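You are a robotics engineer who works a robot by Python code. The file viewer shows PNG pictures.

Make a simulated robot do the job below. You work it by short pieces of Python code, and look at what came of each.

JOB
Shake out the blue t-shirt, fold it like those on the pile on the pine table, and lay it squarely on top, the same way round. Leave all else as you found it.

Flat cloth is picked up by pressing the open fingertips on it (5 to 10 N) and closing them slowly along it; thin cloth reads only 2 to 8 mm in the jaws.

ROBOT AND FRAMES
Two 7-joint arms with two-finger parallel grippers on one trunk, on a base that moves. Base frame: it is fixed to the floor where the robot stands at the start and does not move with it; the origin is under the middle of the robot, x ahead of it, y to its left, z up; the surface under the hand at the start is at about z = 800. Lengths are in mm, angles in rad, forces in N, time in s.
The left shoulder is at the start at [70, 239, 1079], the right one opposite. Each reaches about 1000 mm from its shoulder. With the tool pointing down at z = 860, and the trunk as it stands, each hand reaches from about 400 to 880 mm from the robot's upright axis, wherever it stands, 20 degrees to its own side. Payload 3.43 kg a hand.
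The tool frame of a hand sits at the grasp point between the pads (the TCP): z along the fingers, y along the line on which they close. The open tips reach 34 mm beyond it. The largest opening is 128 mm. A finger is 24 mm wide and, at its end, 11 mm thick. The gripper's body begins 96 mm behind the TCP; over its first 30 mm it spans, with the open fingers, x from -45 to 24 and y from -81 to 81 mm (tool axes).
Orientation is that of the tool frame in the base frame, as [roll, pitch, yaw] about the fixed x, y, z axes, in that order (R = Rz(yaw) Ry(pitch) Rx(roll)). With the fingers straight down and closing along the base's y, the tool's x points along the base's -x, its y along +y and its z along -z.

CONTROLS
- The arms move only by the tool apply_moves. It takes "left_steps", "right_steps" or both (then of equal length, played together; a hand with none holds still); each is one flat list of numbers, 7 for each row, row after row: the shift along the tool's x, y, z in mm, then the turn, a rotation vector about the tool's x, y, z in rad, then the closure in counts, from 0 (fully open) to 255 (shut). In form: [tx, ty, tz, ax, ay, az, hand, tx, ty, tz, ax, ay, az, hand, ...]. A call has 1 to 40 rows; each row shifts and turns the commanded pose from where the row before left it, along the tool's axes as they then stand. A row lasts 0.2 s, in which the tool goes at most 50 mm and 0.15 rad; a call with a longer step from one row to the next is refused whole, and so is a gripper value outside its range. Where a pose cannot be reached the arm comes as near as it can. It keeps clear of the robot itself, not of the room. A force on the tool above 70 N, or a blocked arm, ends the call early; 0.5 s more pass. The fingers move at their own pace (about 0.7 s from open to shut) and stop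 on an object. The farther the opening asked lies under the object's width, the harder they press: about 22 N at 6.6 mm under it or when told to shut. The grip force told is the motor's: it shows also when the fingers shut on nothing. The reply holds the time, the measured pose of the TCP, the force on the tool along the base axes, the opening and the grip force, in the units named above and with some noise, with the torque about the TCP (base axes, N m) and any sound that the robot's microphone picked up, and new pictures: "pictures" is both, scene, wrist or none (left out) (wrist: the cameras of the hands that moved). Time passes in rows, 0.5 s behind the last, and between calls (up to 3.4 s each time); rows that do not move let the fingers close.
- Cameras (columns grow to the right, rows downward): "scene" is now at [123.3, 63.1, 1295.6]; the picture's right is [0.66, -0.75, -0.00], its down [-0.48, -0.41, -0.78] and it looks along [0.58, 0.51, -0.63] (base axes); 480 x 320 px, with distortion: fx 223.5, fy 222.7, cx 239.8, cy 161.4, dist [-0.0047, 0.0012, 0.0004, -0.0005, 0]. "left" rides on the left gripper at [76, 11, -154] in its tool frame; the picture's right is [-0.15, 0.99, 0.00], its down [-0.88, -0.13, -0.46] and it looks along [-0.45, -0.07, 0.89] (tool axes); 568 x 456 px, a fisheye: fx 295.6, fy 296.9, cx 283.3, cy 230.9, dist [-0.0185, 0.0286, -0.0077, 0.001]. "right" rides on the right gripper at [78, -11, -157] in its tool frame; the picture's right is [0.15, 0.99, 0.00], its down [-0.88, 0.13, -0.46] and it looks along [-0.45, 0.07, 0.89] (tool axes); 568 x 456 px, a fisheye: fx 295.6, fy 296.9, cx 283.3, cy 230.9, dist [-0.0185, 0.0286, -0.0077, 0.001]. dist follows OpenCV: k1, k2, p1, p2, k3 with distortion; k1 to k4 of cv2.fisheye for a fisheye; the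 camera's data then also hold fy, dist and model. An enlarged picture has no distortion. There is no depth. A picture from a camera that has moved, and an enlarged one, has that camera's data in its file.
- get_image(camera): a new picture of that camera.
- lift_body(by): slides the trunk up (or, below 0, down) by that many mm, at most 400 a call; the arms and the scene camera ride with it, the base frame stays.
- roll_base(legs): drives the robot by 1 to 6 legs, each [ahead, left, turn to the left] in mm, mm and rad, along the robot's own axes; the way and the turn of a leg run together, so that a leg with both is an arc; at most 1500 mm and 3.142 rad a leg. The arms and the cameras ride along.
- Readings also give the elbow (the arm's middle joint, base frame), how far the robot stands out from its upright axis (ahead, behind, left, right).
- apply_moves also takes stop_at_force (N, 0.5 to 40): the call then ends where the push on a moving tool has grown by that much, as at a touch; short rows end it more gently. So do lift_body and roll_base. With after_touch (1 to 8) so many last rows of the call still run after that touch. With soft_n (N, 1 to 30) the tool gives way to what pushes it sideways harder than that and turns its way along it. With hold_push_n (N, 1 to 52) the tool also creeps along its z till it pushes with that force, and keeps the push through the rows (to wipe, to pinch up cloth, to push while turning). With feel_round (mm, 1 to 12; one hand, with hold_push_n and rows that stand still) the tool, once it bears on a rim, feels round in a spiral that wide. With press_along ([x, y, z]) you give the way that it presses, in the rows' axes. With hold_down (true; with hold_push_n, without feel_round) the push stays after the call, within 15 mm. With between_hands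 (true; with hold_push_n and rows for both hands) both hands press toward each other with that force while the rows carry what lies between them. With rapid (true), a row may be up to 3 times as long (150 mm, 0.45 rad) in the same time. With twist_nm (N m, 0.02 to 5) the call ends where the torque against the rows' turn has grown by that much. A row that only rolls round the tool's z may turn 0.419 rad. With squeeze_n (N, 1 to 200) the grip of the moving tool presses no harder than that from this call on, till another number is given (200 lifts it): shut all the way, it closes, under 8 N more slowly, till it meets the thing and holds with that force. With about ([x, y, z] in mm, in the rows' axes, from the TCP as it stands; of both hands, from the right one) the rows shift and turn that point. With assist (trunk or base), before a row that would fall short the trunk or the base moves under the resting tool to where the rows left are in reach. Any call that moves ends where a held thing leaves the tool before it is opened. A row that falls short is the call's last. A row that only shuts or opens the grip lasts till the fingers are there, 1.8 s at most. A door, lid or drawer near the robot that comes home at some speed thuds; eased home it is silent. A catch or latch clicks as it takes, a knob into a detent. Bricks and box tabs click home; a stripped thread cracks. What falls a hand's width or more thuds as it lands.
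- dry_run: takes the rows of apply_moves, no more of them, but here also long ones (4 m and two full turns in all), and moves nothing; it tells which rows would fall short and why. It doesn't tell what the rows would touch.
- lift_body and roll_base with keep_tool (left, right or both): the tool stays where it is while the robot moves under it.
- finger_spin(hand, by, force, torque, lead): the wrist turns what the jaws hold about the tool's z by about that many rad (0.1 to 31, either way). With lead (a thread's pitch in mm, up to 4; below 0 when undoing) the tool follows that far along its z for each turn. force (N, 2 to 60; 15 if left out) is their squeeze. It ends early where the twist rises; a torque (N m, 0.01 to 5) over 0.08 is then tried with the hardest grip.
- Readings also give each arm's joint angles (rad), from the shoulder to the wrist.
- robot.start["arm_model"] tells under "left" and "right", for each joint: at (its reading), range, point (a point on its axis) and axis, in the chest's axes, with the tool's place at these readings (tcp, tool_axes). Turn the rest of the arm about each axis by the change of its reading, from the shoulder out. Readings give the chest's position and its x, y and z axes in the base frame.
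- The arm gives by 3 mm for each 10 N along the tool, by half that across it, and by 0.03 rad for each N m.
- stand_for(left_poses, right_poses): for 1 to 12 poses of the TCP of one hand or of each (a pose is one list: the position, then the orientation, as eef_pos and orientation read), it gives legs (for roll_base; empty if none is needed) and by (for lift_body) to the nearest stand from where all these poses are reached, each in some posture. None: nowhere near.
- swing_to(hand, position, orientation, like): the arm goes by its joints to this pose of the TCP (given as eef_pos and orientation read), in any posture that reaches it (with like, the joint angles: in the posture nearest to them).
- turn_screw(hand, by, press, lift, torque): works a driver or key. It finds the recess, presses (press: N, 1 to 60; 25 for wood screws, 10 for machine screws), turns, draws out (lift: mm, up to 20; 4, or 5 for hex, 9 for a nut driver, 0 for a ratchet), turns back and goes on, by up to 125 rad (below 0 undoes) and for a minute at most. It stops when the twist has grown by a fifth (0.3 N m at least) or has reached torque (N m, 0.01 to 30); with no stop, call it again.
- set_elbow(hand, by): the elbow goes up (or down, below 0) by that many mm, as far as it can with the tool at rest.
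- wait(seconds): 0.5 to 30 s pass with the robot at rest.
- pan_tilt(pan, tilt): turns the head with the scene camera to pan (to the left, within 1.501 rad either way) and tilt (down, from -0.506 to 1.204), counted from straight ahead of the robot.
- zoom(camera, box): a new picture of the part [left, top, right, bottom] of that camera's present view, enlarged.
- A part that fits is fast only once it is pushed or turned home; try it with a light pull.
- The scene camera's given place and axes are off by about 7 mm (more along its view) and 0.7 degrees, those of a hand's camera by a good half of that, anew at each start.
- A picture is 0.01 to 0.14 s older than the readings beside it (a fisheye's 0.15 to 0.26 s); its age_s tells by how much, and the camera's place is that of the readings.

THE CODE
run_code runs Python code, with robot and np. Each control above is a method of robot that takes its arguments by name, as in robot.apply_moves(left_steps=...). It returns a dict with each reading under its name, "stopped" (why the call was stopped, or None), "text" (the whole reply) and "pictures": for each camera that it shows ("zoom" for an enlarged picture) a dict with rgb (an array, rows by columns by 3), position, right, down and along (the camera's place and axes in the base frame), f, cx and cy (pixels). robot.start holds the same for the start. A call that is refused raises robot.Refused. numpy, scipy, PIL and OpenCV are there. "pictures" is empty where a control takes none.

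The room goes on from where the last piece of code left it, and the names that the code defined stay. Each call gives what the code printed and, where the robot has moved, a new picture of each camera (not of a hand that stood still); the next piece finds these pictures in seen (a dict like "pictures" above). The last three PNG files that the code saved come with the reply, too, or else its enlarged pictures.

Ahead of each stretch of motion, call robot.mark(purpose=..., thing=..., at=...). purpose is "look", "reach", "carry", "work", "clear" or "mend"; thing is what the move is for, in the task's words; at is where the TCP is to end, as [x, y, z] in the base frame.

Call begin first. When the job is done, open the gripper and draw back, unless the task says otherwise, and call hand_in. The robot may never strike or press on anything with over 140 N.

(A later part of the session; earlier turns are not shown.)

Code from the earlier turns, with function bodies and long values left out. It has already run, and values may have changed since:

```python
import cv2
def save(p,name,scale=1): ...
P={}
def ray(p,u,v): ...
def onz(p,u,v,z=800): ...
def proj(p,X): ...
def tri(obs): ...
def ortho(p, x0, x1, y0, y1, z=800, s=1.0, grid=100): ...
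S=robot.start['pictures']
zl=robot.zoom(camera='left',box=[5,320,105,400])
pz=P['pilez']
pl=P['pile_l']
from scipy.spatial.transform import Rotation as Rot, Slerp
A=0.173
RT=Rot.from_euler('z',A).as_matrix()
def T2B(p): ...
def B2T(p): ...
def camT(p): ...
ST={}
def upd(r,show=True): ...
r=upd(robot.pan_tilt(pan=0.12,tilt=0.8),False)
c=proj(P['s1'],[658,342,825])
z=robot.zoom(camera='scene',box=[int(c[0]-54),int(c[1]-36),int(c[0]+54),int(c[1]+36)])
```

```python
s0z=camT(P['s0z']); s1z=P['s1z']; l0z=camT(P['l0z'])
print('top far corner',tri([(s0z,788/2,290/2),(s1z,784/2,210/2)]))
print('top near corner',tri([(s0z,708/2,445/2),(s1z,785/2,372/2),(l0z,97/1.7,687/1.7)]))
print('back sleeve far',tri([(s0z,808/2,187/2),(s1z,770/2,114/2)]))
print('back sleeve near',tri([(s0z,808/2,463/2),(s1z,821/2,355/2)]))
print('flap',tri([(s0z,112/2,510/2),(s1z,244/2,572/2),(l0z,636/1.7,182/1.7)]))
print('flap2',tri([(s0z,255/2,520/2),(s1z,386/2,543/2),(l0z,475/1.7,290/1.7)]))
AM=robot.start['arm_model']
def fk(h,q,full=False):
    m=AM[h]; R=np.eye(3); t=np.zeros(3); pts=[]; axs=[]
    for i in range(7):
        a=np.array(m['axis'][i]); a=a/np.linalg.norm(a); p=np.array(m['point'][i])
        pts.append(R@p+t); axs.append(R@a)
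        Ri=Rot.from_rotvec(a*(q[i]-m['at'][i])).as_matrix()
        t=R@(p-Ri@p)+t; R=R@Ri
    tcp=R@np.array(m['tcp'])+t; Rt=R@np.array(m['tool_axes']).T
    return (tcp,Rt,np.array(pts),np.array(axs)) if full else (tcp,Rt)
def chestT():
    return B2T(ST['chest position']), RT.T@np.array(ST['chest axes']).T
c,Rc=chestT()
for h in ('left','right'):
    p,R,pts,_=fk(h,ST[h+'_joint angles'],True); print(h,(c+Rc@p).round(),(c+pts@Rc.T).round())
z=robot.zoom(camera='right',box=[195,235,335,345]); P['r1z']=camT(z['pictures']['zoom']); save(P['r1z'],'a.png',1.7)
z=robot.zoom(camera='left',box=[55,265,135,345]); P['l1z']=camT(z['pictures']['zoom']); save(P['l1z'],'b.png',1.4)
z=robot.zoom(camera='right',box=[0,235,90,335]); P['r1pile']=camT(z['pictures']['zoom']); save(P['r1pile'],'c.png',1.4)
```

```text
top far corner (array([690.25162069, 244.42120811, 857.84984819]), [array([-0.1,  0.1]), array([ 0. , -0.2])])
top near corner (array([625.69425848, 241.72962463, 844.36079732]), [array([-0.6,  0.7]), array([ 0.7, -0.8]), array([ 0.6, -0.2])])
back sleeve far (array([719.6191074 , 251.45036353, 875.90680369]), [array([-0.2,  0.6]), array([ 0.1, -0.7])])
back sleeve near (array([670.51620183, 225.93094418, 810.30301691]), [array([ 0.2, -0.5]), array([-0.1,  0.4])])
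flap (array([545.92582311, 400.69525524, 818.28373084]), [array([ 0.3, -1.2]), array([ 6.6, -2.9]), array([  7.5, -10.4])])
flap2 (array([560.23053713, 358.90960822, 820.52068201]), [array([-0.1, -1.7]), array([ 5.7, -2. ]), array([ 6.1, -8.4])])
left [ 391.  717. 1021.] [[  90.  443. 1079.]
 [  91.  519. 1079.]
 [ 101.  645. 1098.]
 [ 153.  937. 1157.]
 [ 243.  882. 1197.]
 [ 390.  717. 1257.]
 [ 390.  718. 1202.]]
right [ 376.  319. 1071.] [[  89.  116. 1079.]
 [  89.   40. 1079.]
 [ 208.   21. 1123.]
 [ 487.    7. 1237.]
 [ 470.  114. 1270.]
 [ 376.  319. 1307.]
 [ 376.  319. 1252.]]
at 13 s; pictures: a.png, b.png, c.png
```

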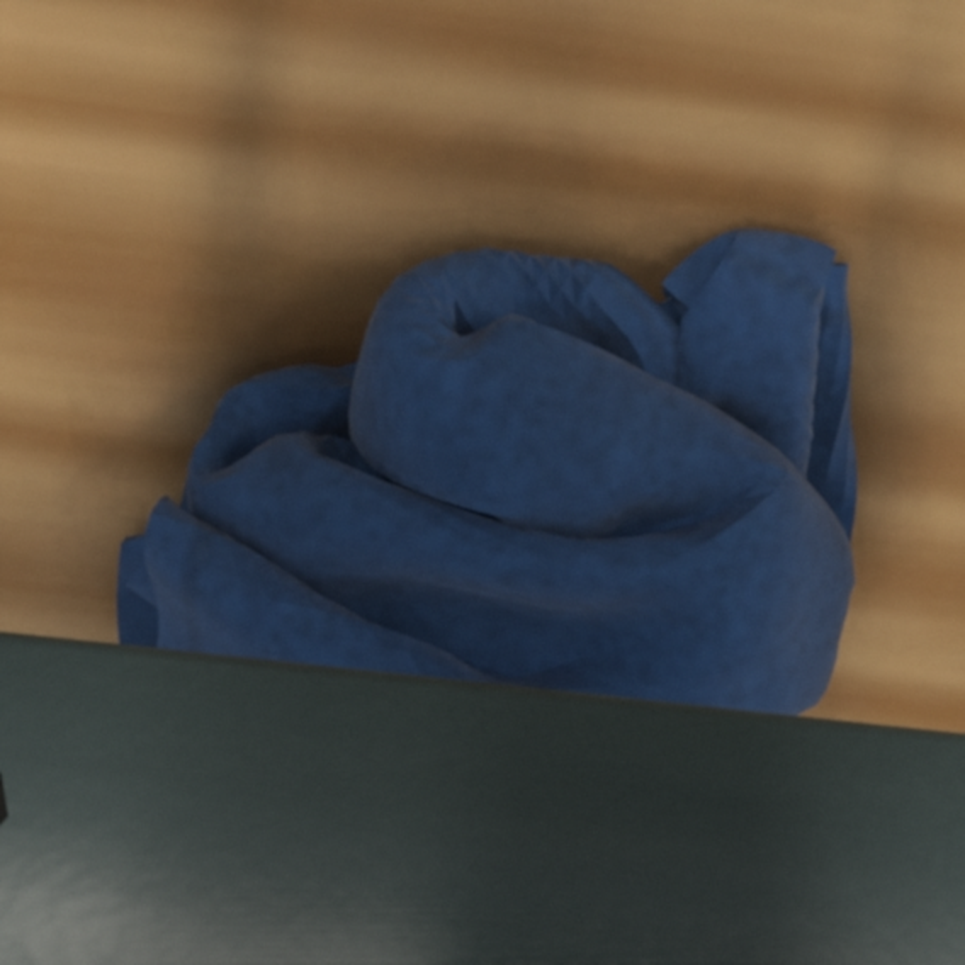

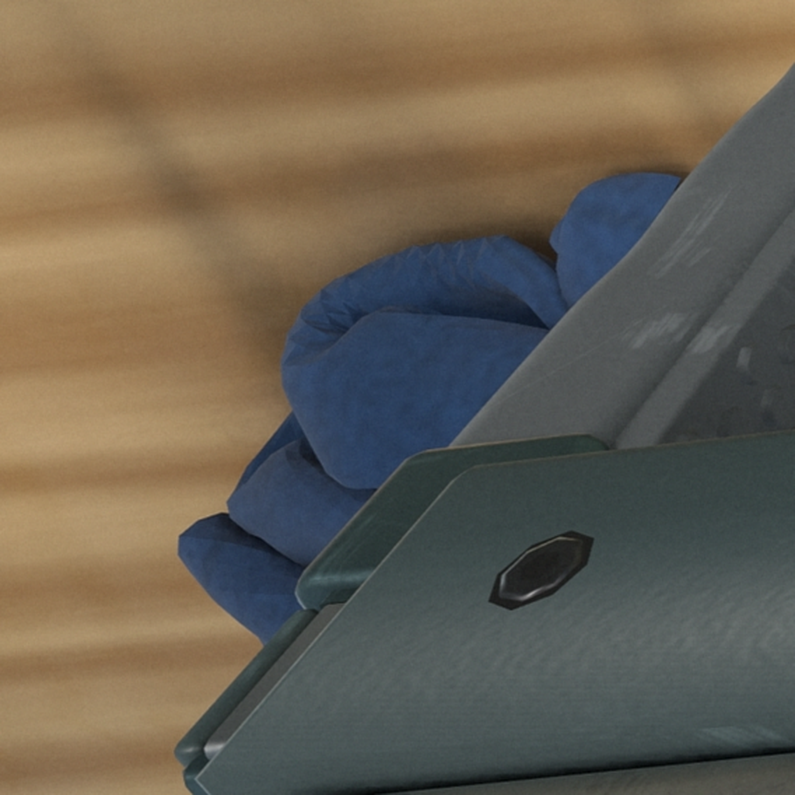

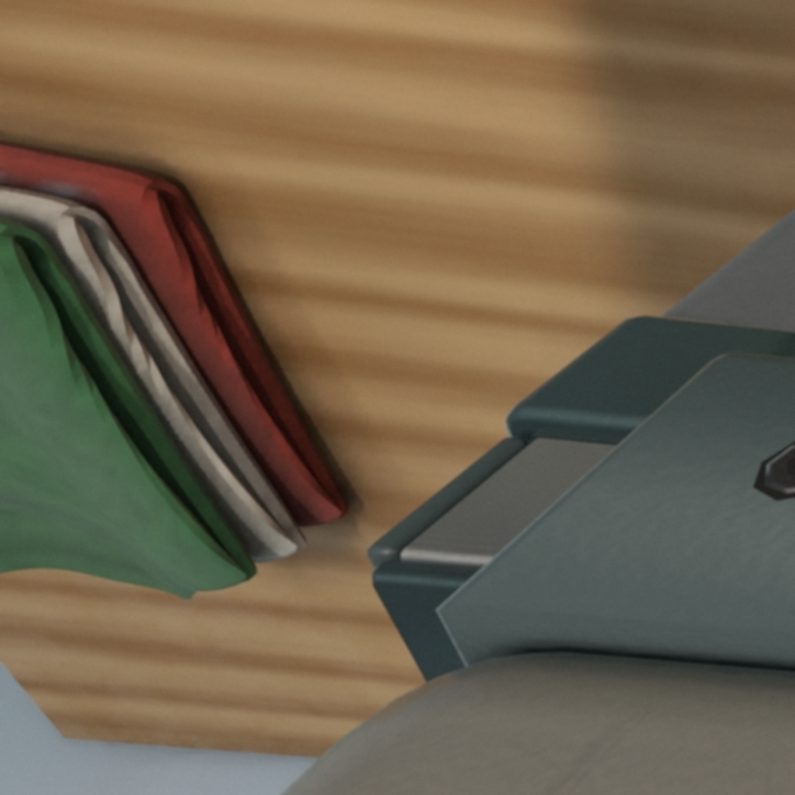

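```python
R0=np.diag([-1.,1,-1])
def Rd(yaw=0,pitch=0,roll=0):
    # fingers down; pitch>0 points them forward (+u before yaw); roll>0 points them to +v; angles in degrees
    return Rot.from_euler('z',yaw,degrees=True).as_matrix()@Rot.from_euler('y',-pitch,degrees=True).as_matrix()@Rot.from_euler('x',roll,degrees=True).as_matrix()@R0
def pose(h): return B2T(ST[h+'_eef_pos']), RT.T@Rot.from_euler('xyz',ST[h+'_orientation']).as_matrix()
G={'left':0.,'right':0.}
def cnt(w): return float(np.clip(255*(1-w/128),0,255))
def dense(h,wps,smooth=True):
    # wps: list of (pos,R or None,width or None) -> function of s in [0,1]
    p,R=pose(h); ps=[p];Rs=[R];gs=[G[h]]
    for w in wps:
        ps.append(np.array(w[0],float) if w[0] is not None else ps[-1]); Rs.append(w[1] if len(w)>1 and w[1] is not None else Rs[-1]); gs.append(cnt(w[2]) if len(w)>2 and w[2] is not None else gs[-1])
    return np.array(ps),Rs,np.array(gs)
def torows(h,seq):
    p,R=pose(h); out=[]
    for q,Q,g in seq:
        out+=list(R.T@(q-p))+list(Rot.from_matrix(R.T@Q).as_rotvec())+[float(np.clip(g,0,255))]
        p,R=q,Q
    return [float(x) for x in out]
from scipy.interpolate import PchipInterpolator
def plan(left=None,right=None,step=40,rot=0.13,tail=0,minrows=1):
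    D={h:dense(h,w) for h,w in (('left',left),('right',right)) if w}
    seg={}
    for h,(ps,Rs,gs) in D.items():
        seg[h]=np.array([max(np.linalg.norm(ps[i+1]-ps[i])/step,Rot.from_matrix(Rs[i].T@Rs[i+1]).magnitude()/rot,1e-3) for i in range(len(ps)-1)])
    if len(D)==2 and len(seg['left'])==len(seg['right']):
        m=np.maximum(seg['left'],seg['right']); seg={h:m for h in D}
    n=max(minrows,int(np.ceil(max(s.sum() for s in seg.values()))))
    while True:
        out={};ok=True
        for h,(ps,Rs,gs) in D.items():
            t=np.r_[0,np.cumsum(seg[h])]; t/=t[-1]; s=np.clip(np.arange(1,n+1)/n,0,1)
            pp=PchipInterpolator(t,ps)(s) if len(t)>2 else ps[0]+s[:,None]*(ps[1]-ps[0])
            RR=Slerp(t,Rot.from_matrix(np.array(Rs)))(s).as_matrix(); gg=np.interp(s,t,gs)
            seq=list(zip(pp,RR,gg)); seq+=[seq[-1]]*tail
            rows=torows(h,seq); a=np.array(rows).reshape(-1,7)
            if np.linalg.norm(a[:,:3],axis=1).max()>49.5 or np.linalg.norm(a[:,3:6],axis=1).max()>0.148: ok=False
            out[h+'_steps']=rows
        if ok: return out
        n+=1
def run(steps,show=True,**kw):
    r=robot.apply_moves(**steps,**kw)
    for h in ('left','right'):
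        if h+'_steps' in steps: G[h]=steps[h+'_steps'][-1]
    return upd(r,show)
def dry(steps):
    r=robot.dry_run(**steps); print('rows',[len(v)//7 for v in steps.values()],'DRY:',r['text']); return r
def mark(purpose,thing,at): robot.mark(purpose=purpose,thing=thing,at=[float(x) for x in T2B(at)])
save(ortho(P['r1z'],500,760,200,460,z=818,s=3,grid=20),'a.png')
st=plan(left=[([540,430,940],Rd(0),90),([568,384,895],Rd(0),76)],right=[([430,140,1070],Rd(0),None),([450,60,1070],Rd(0),None)])
dry(st)
```

```text
rows [11, 11] DRY: every row is in reach
at 13 s; pictures: scene, a.png
```

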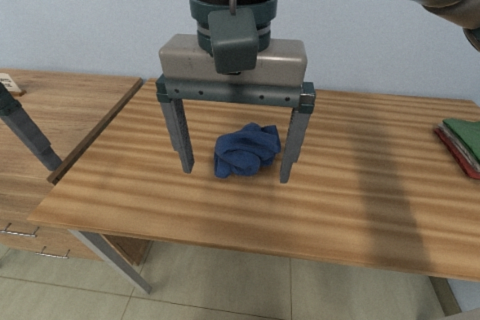

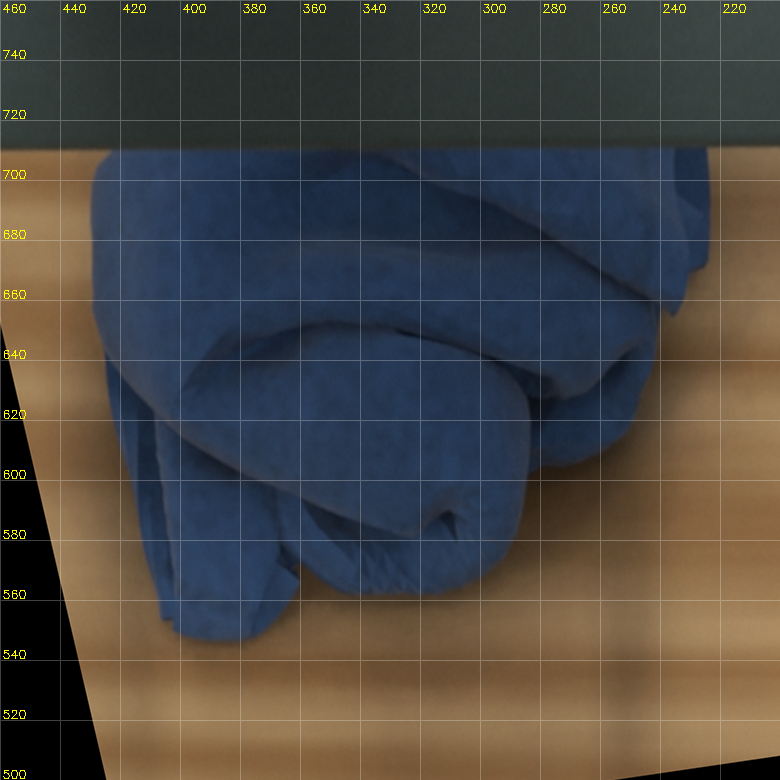

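```python
mark('reach','blue t-shirt',[563,388,890])
st=plan(left=[([535,440,945],Rd(-16),80),([563,388,890],Rd(-22),66)],right=[([430,140,1070],Rd(0),None),([450,60,1070],Rd(0),None)])
r=run(st,pictures='wrist')
z=robot.zoom(camera='left',box=[180,130,400,340]); P['l2z']=camT(z['pictures']['zoom']); save(P['l2z'],'a.png',1.7)
```

```text
t 16.6 stopped None
left T [562.3 386.5 891.9] z [ 0. -0. -1.] y [ 0.37  0.93 -0.  ] F [-0.1  0.1  0.1] w 65.9 g 0.1 elb [ 450.  688. 1244.]
right T [ 449.    58.7 1071.2] z [-0. -0. -1.] y [ 0.  1. -0.] F [ 0.5 -0.7  0.1] w 128.0 g 0.0 elb [ 366. -257. 1219.]
base T [ 18. 278.] 0.002 chest z 1079.2 out [590.0, 300.0, 490.0, 610.0]
  > left joints allow a turn about the tool's z of: [4.014, -2.269]
  > right joints allow a turn about the tool's z of: [1.745, -4.538]
at 17 s; pictures: scene, right, left, a.png
```

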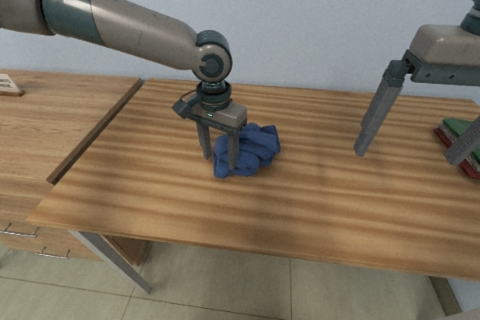

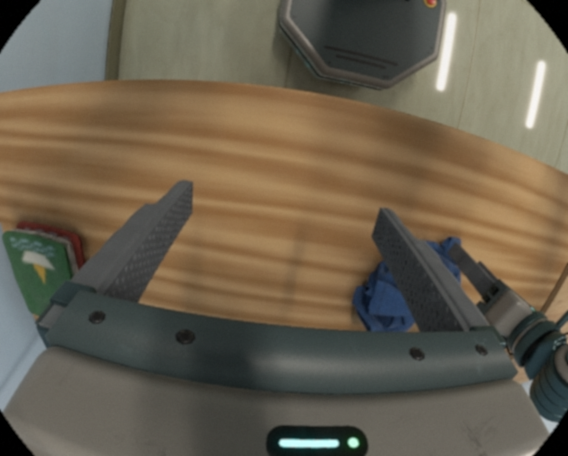

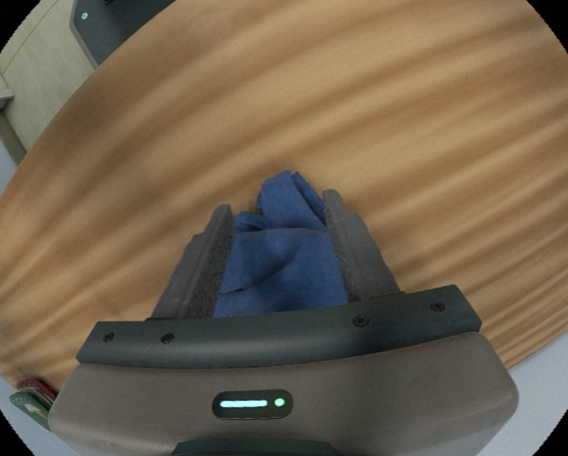

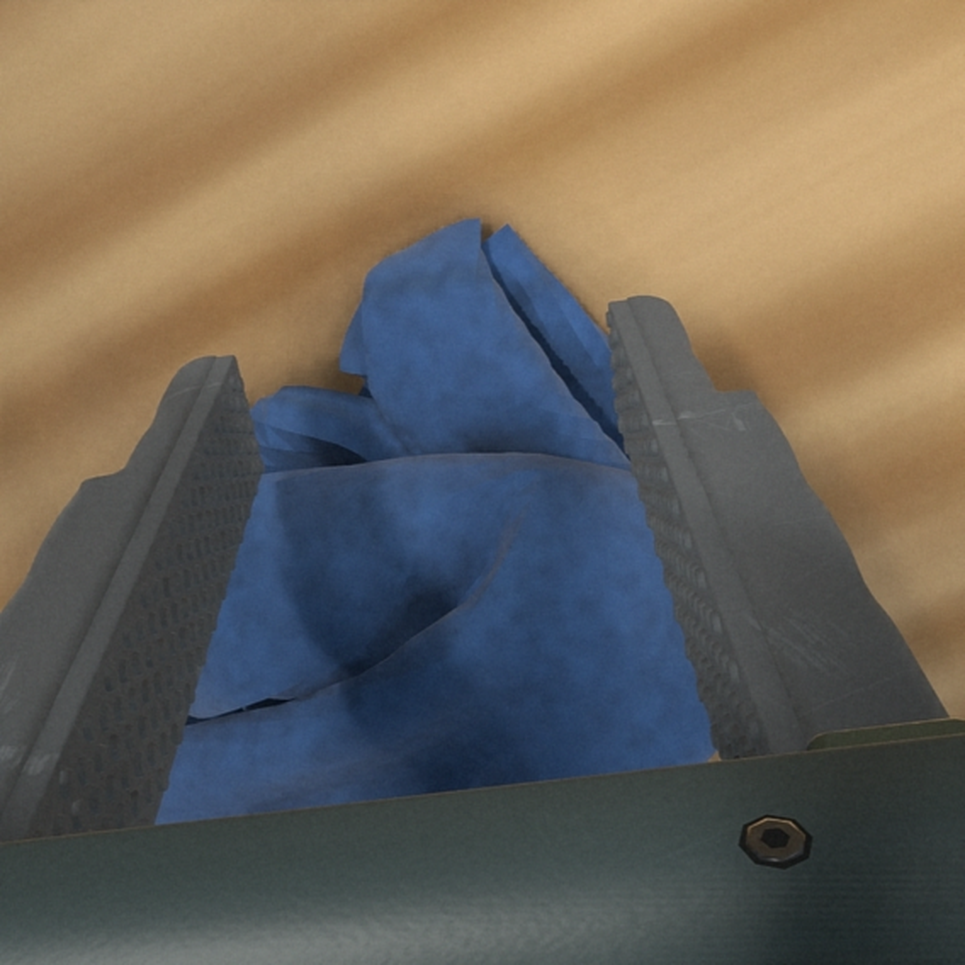

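```python
def drawtips(im,x1,y1,s,p,R,w,col=(255,0,0)):
    for sg in (-1,1):
        q=[p+R[:,2]*34+R[:,0]*a+R[:,1]*sg*(w/2+b) for a,b in ((-12,0),(12,0),(12,11),(-12,11))]
        cv2.polylines(im,[np.array([[(y1-x[1])*s,(x1-x[0])*s] for x in q]).round().astype(np.int32)],True,col,1)
    return im
im=ortho(P['l2z'],500,680,300,480,z=818,s=4,grid=20)
save(drawtips(im,680,480,4,np.array([563,388,834]),Rd(-22),66),'a.png')
z=robot.zoom(camera='right',box=[0,212,110,322]); P['r2pile']=camT(z['pictures']['zoom']); save(P['r2pile'],'b.png',1.4)
save(np.hstack([ortho(P['r2pile'],600,950,-560,-260,z=850,s=1.6,grid=50),ortho(camT(P['pilez']),600,950,-560,-260,z=850,s=1.6,grid=50)]),'c.png')
```

```text
at 17 s; pictures: a.png, b.png, c.png
```

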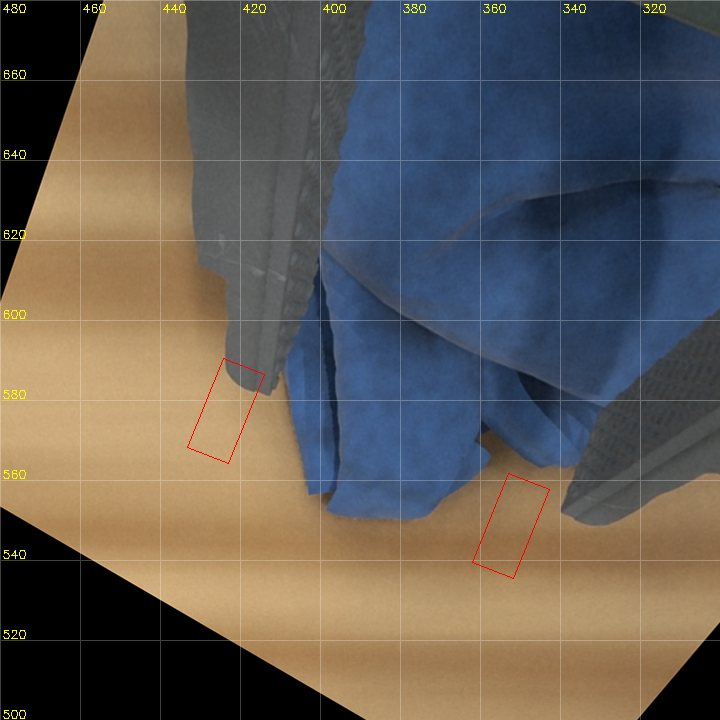

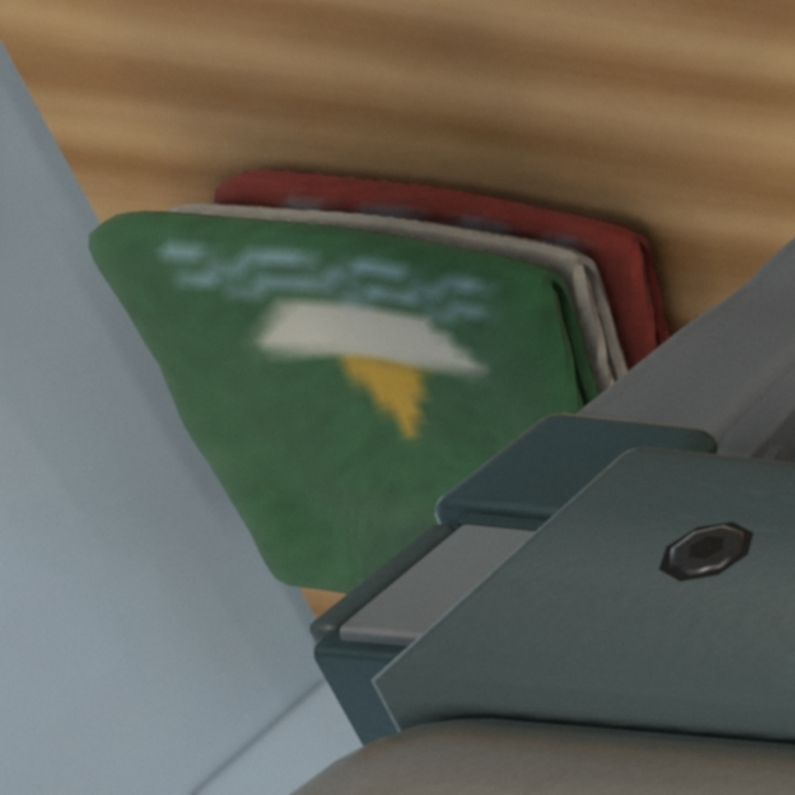

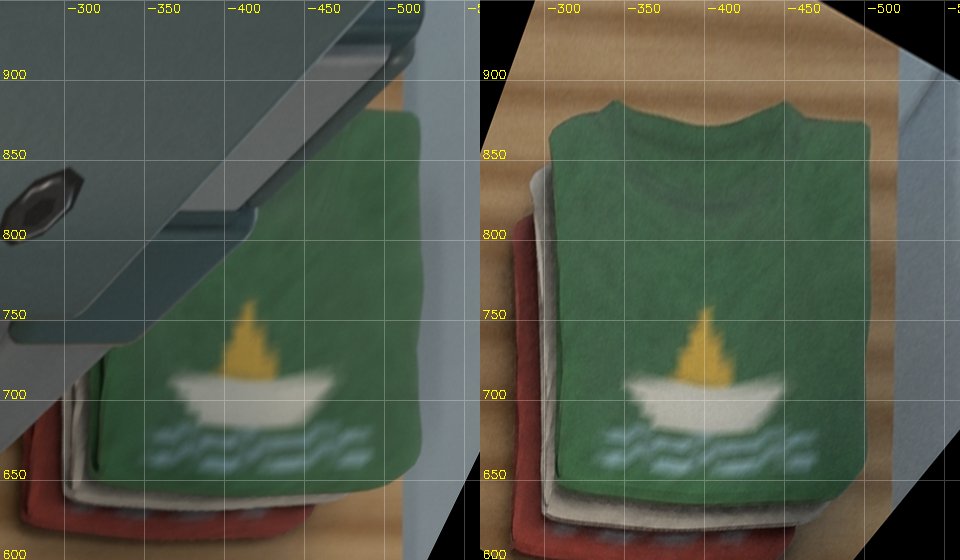

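```python
mark('reach','blue t-shirt',[566,386,834])
r=run(plan(left=[([567,386,848],Rd(-22),66)],step=25),False)
r=run(plan(left=[([567,386,826],Rd(-22),66)],step=4),stop_at_force=5)
def closerows(h,w0,n=6,w1=0):
    return [x for i in range(n) for x in [0,0,0,0,0,0,cnt(w0+(w1-w0)*(i+1)/n)]]
r=run({'left_steps':closerows('left',66,7)+[0,0,0,0,0,0,255]*2},hold_push_n=5,pictures='wrist')
```

```text
t 19.4 stopped stopped in row 6 (left hand): the force on the tool changed by as much as was asked; the commanded pose now lies on the row's line, as far along as the tool got
left T [567.3 386.1 835.5] z [ 0. -0. -1.] y [0.37 0.93 0.  ] F [ 0.2 -0.2  1.3] w 65.9 g 0.1 elb [ 466.  680. 1212.]
right T [ 449.3   58.5 1071. ] z [-0. -0. -1.] y [ 0.  1. -0.] F [ 0.1 -0.4 -0.6] w 128.0 g 0.0 elb [ 366. -257. 1219.]
base T [ 18. 278.] 0.002 chest z 1078.6 out [590.0, 300.0, 480.0, 610.0]
  > left joints allow a turn about the tool's z of: [4.014, -2.269]
  > stopped in row 6 (left hand): the force on the tool changed by as much as was asked; the commanded pose now lies on the row's line, as far along as the tool got
t 27.5 stopped None
left T [567.9 386.4 835.2] z [-0.  0. -1.] y [0.37 0.93 0.  ] F [0.1 0.2 5.1] w 7.8 g 2.9 elb [ 467.  680. 1211.]
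right T [ 448.9   58.5 1071.3] z [-0. -0. -1.] y [ 0.  1. -0.] F [ 0.4 -0.4 -0.6] w 128.0 g 0.0 elb [ 366. -257. 1219.]
base T [ 18. 278.] 0.002 chest z 1078.7 out [600.0, 300.0, 480.0, 610.0]
  > left joints allow a turn about the tool's z of: [4.014, -2.269]
at 28 s; pictures: scene, left
```

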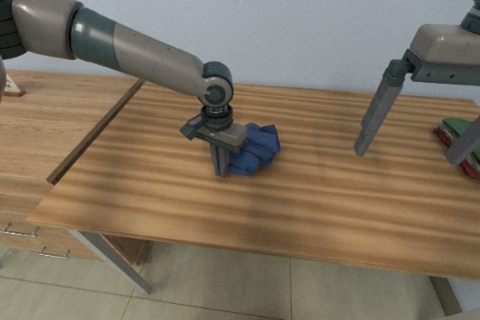

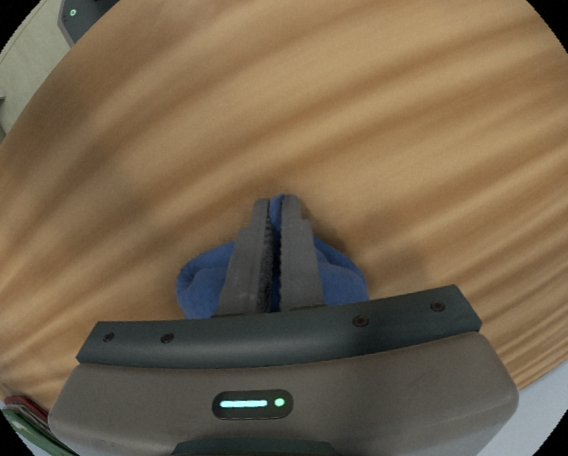

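```python
mark('carry','blue t-shirt',[620,380,1200])
r=run(plan(left=[([575,384,900],Rd(-22),0),([610,375,1080],Rd(-22),0),([620,375,1200],Rd(-22),0)],step=30),pictures='both')
```

```text
t 31.1 stopped None
left T [ 618.8  376.4 1198.8] z [-0. -0. -1.] y [ 0.38  0.93 -0.  ] F [-0.2 -0.6 -1.1] w 7.7 g 2.1 elb [ 401.  628. 1355.]
right T [ 449.1   58.4 1071.2] z [-0. -0. -1.] y [ 0.  1. -0.] F [ 0.7 -0.4  0. ] w 128.0 g 0.0 elb [ 366. -257. 1219.]
base T [ 18. 278.] 0.002 chest z 1078.4 out [650.0, 300.0, 430.0, 610.0]
  > left joints allow a turn about the tool's z of: [3.665, -2.793]
at 31 s; pictures: scene, left
```

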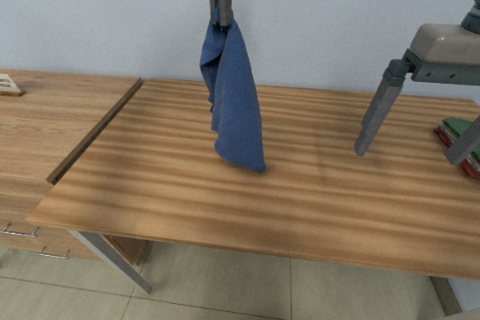

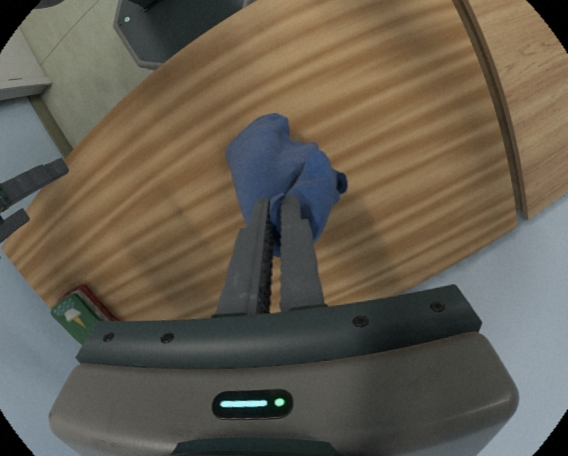

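```python
mark('carry','blue t-shirt',[620,375,1500])
r=upd(robot.lift_body(by=300))
r=upd(robot.pan_tilt(pan=0.15,tilt=0.68),False); P['s2']=camT(r['pictures']['scene'])
z=robot.zoom(camera='scene',box=[160,20,320,280]); P['s2z']=camT(z['pictures']['zoom']); save(P['s2z'],'a.png',2)
print(P['s2z']['rgb'].shape)
```

```text
t 36.1 stopped None
left T [ 619.2  377.2 1496.7] z [-0. -0. -1.] y [ 0.38  0.93 -0.01] F [ 0.1 -0.  -1.4] w 7.7 g 2.4 elb [ 401.  630. 1654.]
right T [ 449.9   57.7 1370.3] z [-0. -0. -1.] y [ 0.  1. -0.] F [-0.2 -0.3 -0.3] w 128.0 g 0.1 elb [ 366. -258. 1518.]
base T [ 18. 278.] 0.002 chest z 1378.2 out [650.0, 300.0, 430.0, 610.0]
(320, 480, 3)
at 38 s; pictures: scene, right, left, a.png
```

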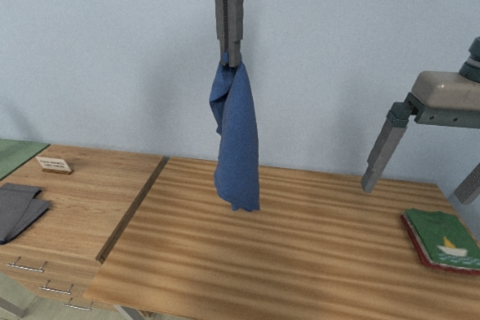

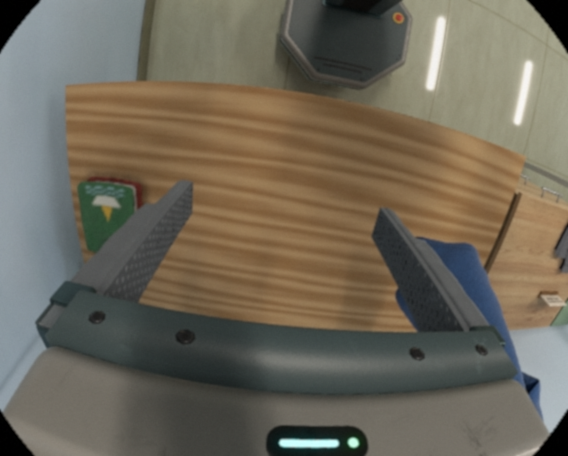

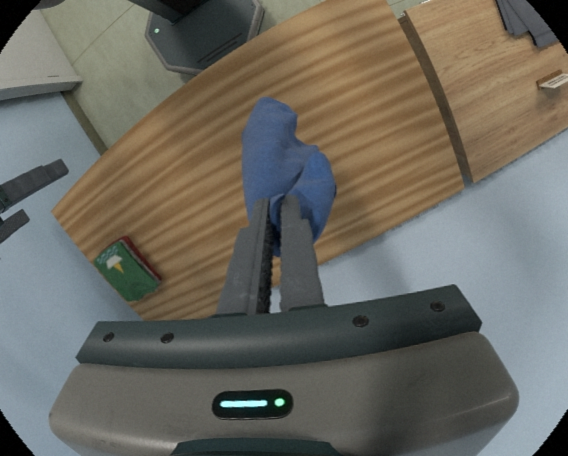

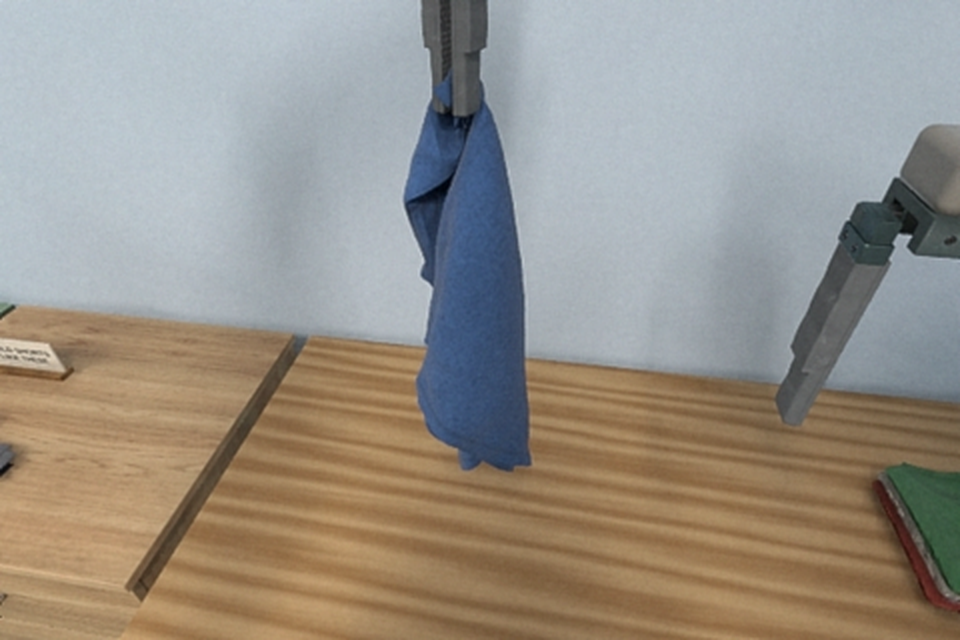

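```python
z=robot.zoom(camera='scene',box=[180,45,300,125]); a=z['pictures']['zoom']; P['s2a']=camT(a)
z=robot.zoom(camera='scene',box=[175,95,295,175]); b=z['pictures']['zoom']; P['s2b']=camT(b)
z=robot.zoom(camera='scene',box=[175,145,295,225]); c=z['pictures']['zoom']; P['s2c']=camT(c)
save(np.vstack([a['rgb'],b['rgb'],c['rgb']]),'a.png',1.5)
z=robot.zoom(camera='left',box=[200,85,380,265]); P['l3z']=camT(z['pictures']['zoom']); save(P['l3z'],'b.png',1.6)
z=robot.zoom(camera='right',box=[380,225,560,425]); P['r3z']=camT(z['pictures']['zoom']); save(P['r3z'],'c.png',1.6)
def onu(p,u,v,U):
    o,d=ray(p,u,v); return o+d*(U-o[0])/d[0]
print(onu(P['s2z'],500/2,468/2,620),onu(P['s2z'],425/2,280/2,650))
```

```text
[ 620.          332.77794206 1021.75314418] [ 650.          422.74195283 1282.5735166 ]
at 38 s; pictures: a.png, b.png, c.png
```

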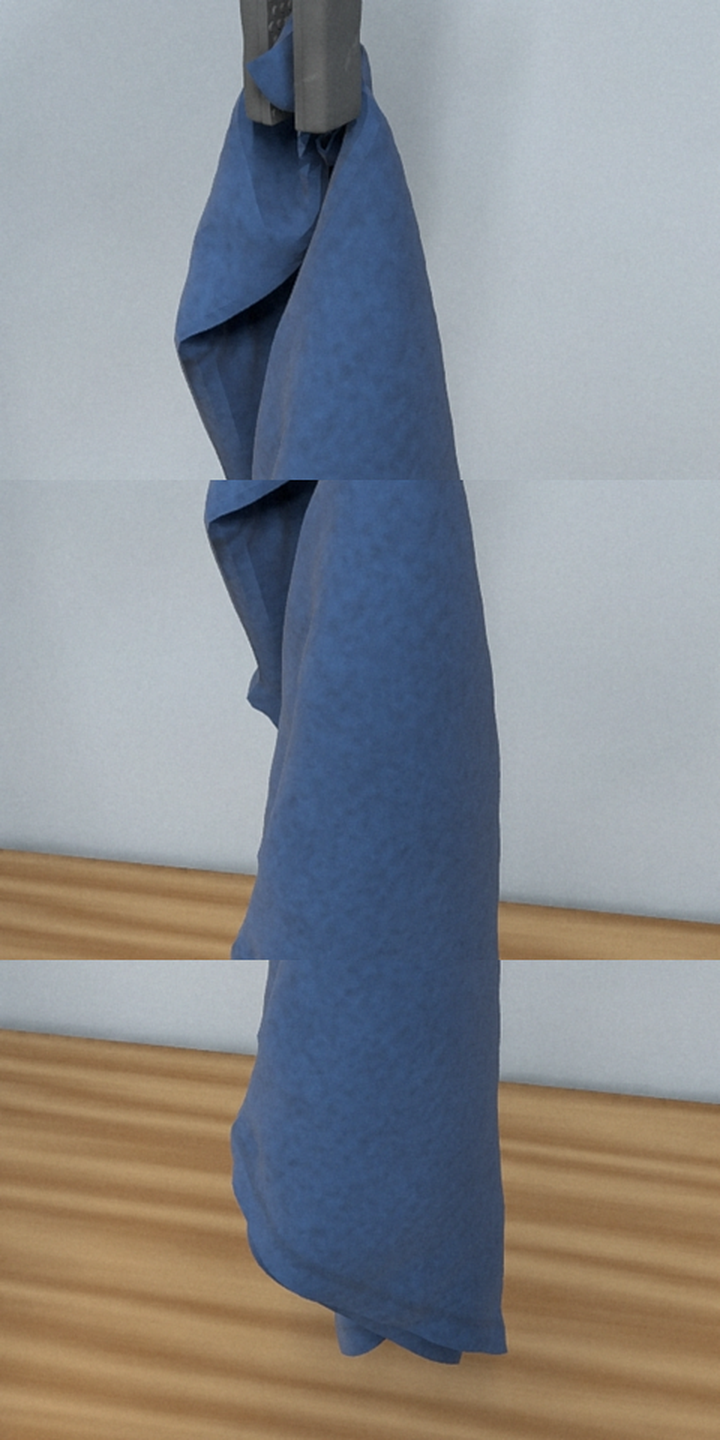

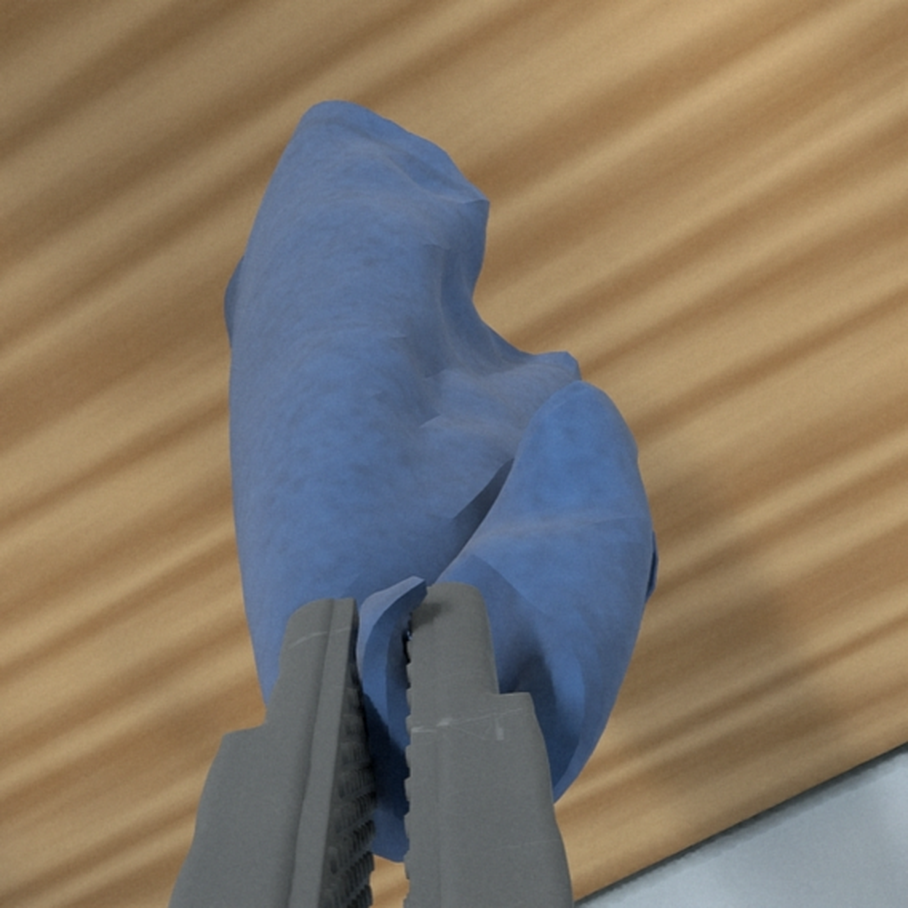

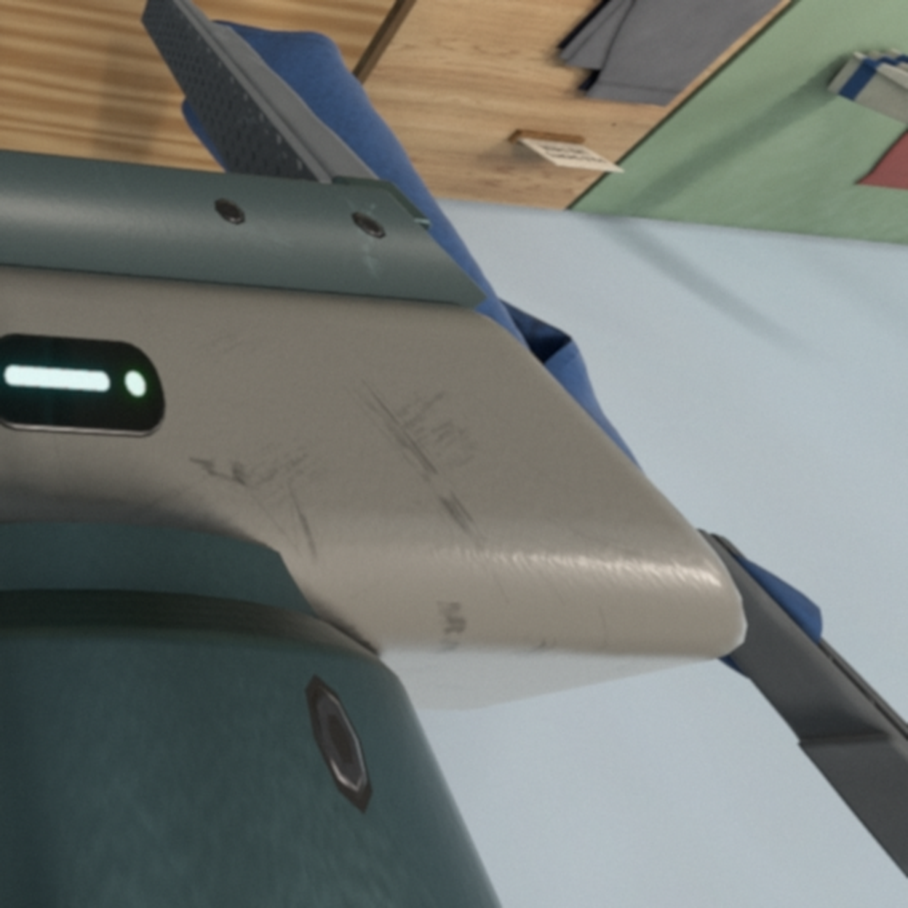

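```python
def look3(name,box=(165,45,305,225)):
    x0,y0,x1,y1=box; w=x1-x0; h=w*2/3; ims=[]; ps=[]
    y=y0
    while y<y1-5:
        z=robot.zoom(camera='scene',box=[x0,y,x1,min(y+h,320)]); p=camT(z['pictures']['zoom']); ps.append(p); ims.append(p['rgb']); y+=h
    P[name]=ps
    return np.vstack(ims)
mark('carry','blue t-shirt',[620,377,1497])
r=run(plan(left=[([620,377,1497],Rd(55),0)],rot=0.14,tail=2),False)
r=upd(robot.wait(seconds=1),False)
a=look3('h1',(170,45,290,205))
r=run(plan(left=[([620,377,1497],Rd(125),0)],rot=0.14,tail=2),False)
r=upd(robot.wait(seconds=1))
b=look3('h2',(170,45,290,205))
save(np.hstack([a,b]),'a.png',1.5)
```

```text
t 46.4 stopped None
left T [ 619.8  376.8 1497. ] z [ 0.  0. -1.] y [-0.82 -0.57 -0.  ] F [ 0.2 -0.2 -0.9] w 4.8 g 21.0 elb [ 355.  595. 1710.]
right T [ 449.4   58.1 1371. ] z [-0. -0. -1.] y [ 0.  1. -0.] F [-0.  -0.8 -0.1] w 128.0 g 0.0 elb [ 366. -257. 1519.]
base T [ 18. 278.] 0.002 chest z 1379.2 out [670.0, 300.0, 400.0, 610.0]
at 47 s; pictures: scene, left, a.png
```

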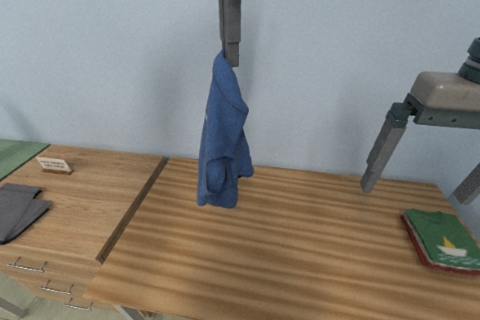

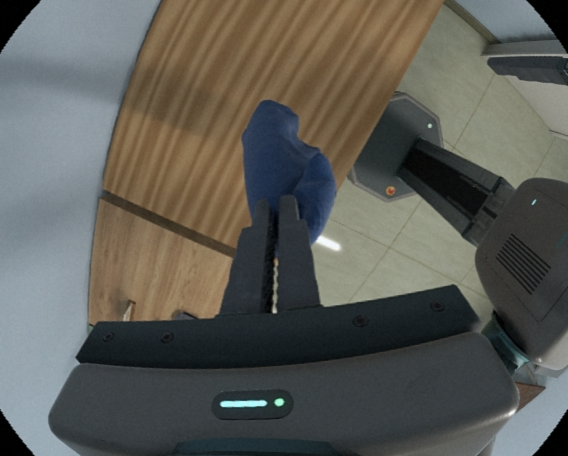

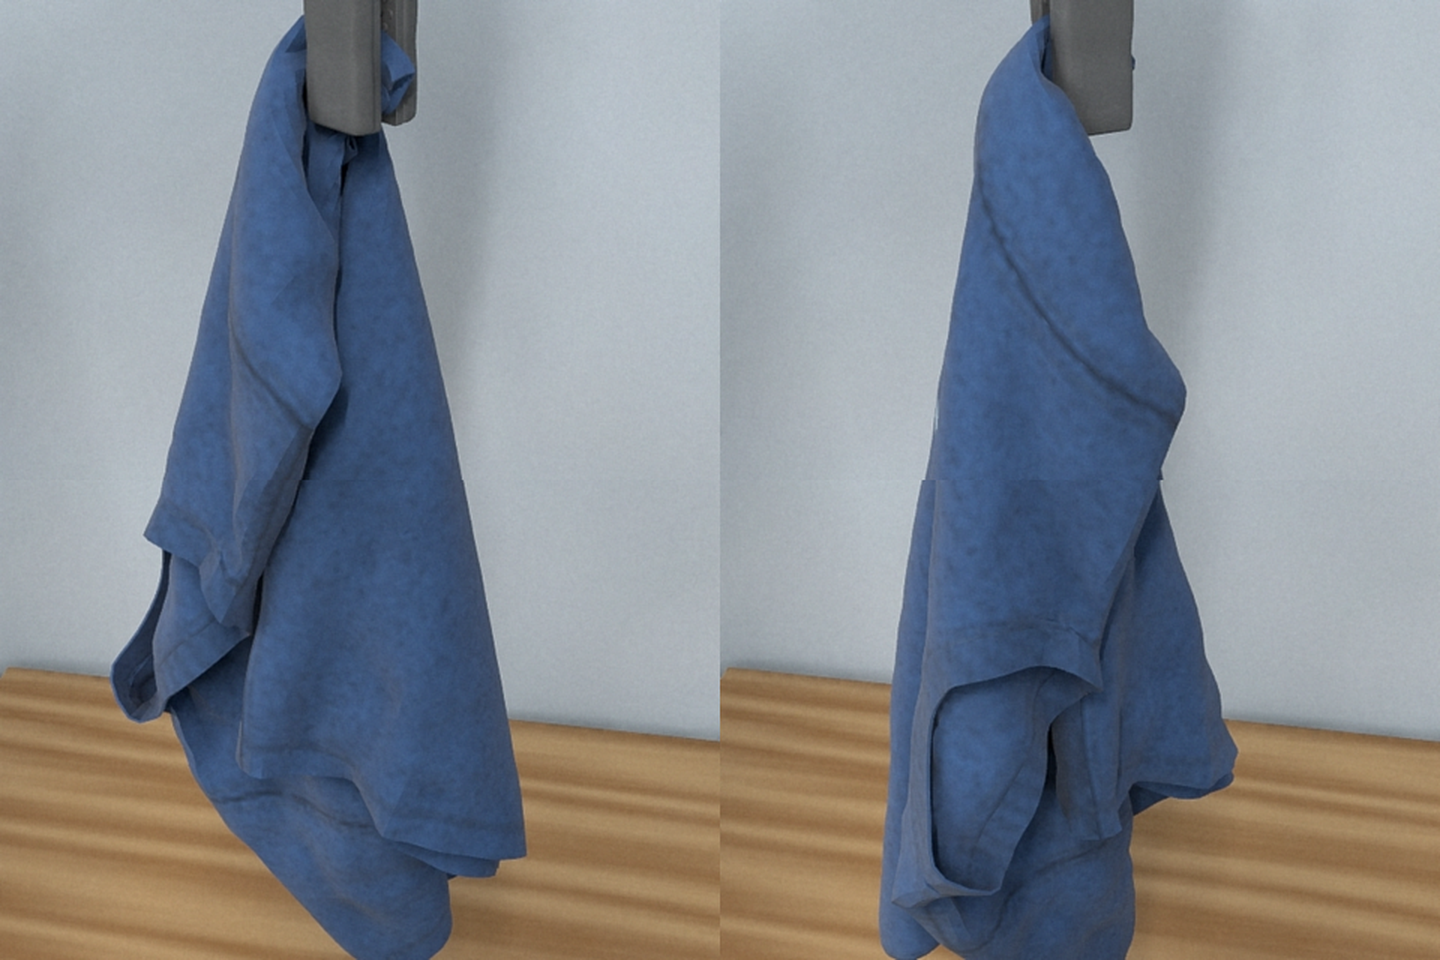

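```python
r=robot.get_image(camera='scene'); P['s3']=camT(r['pictures']['scene'])
z=robot.zoom(camera='scene',box=[175,145,280,215]); P['s3b']=camT(z['pictures']['zoom']); save(P['s3b'],'a.png',2.5)
z=robot.zoom(camera='scene',box=[175,85,280,155]); P['s3a']=camT(z['pictures']['zoom']); save(P['s3a'],'b.png',2.5)
z=robot.zoom(camera='right',box=[370,215,560,425]); P['r4z']=camT(z['pictures']['zoom']); save(P['r4z'],'c.png',1.6)
```

```text
at 48 s; pictures: a.png, b.png, c.png
```

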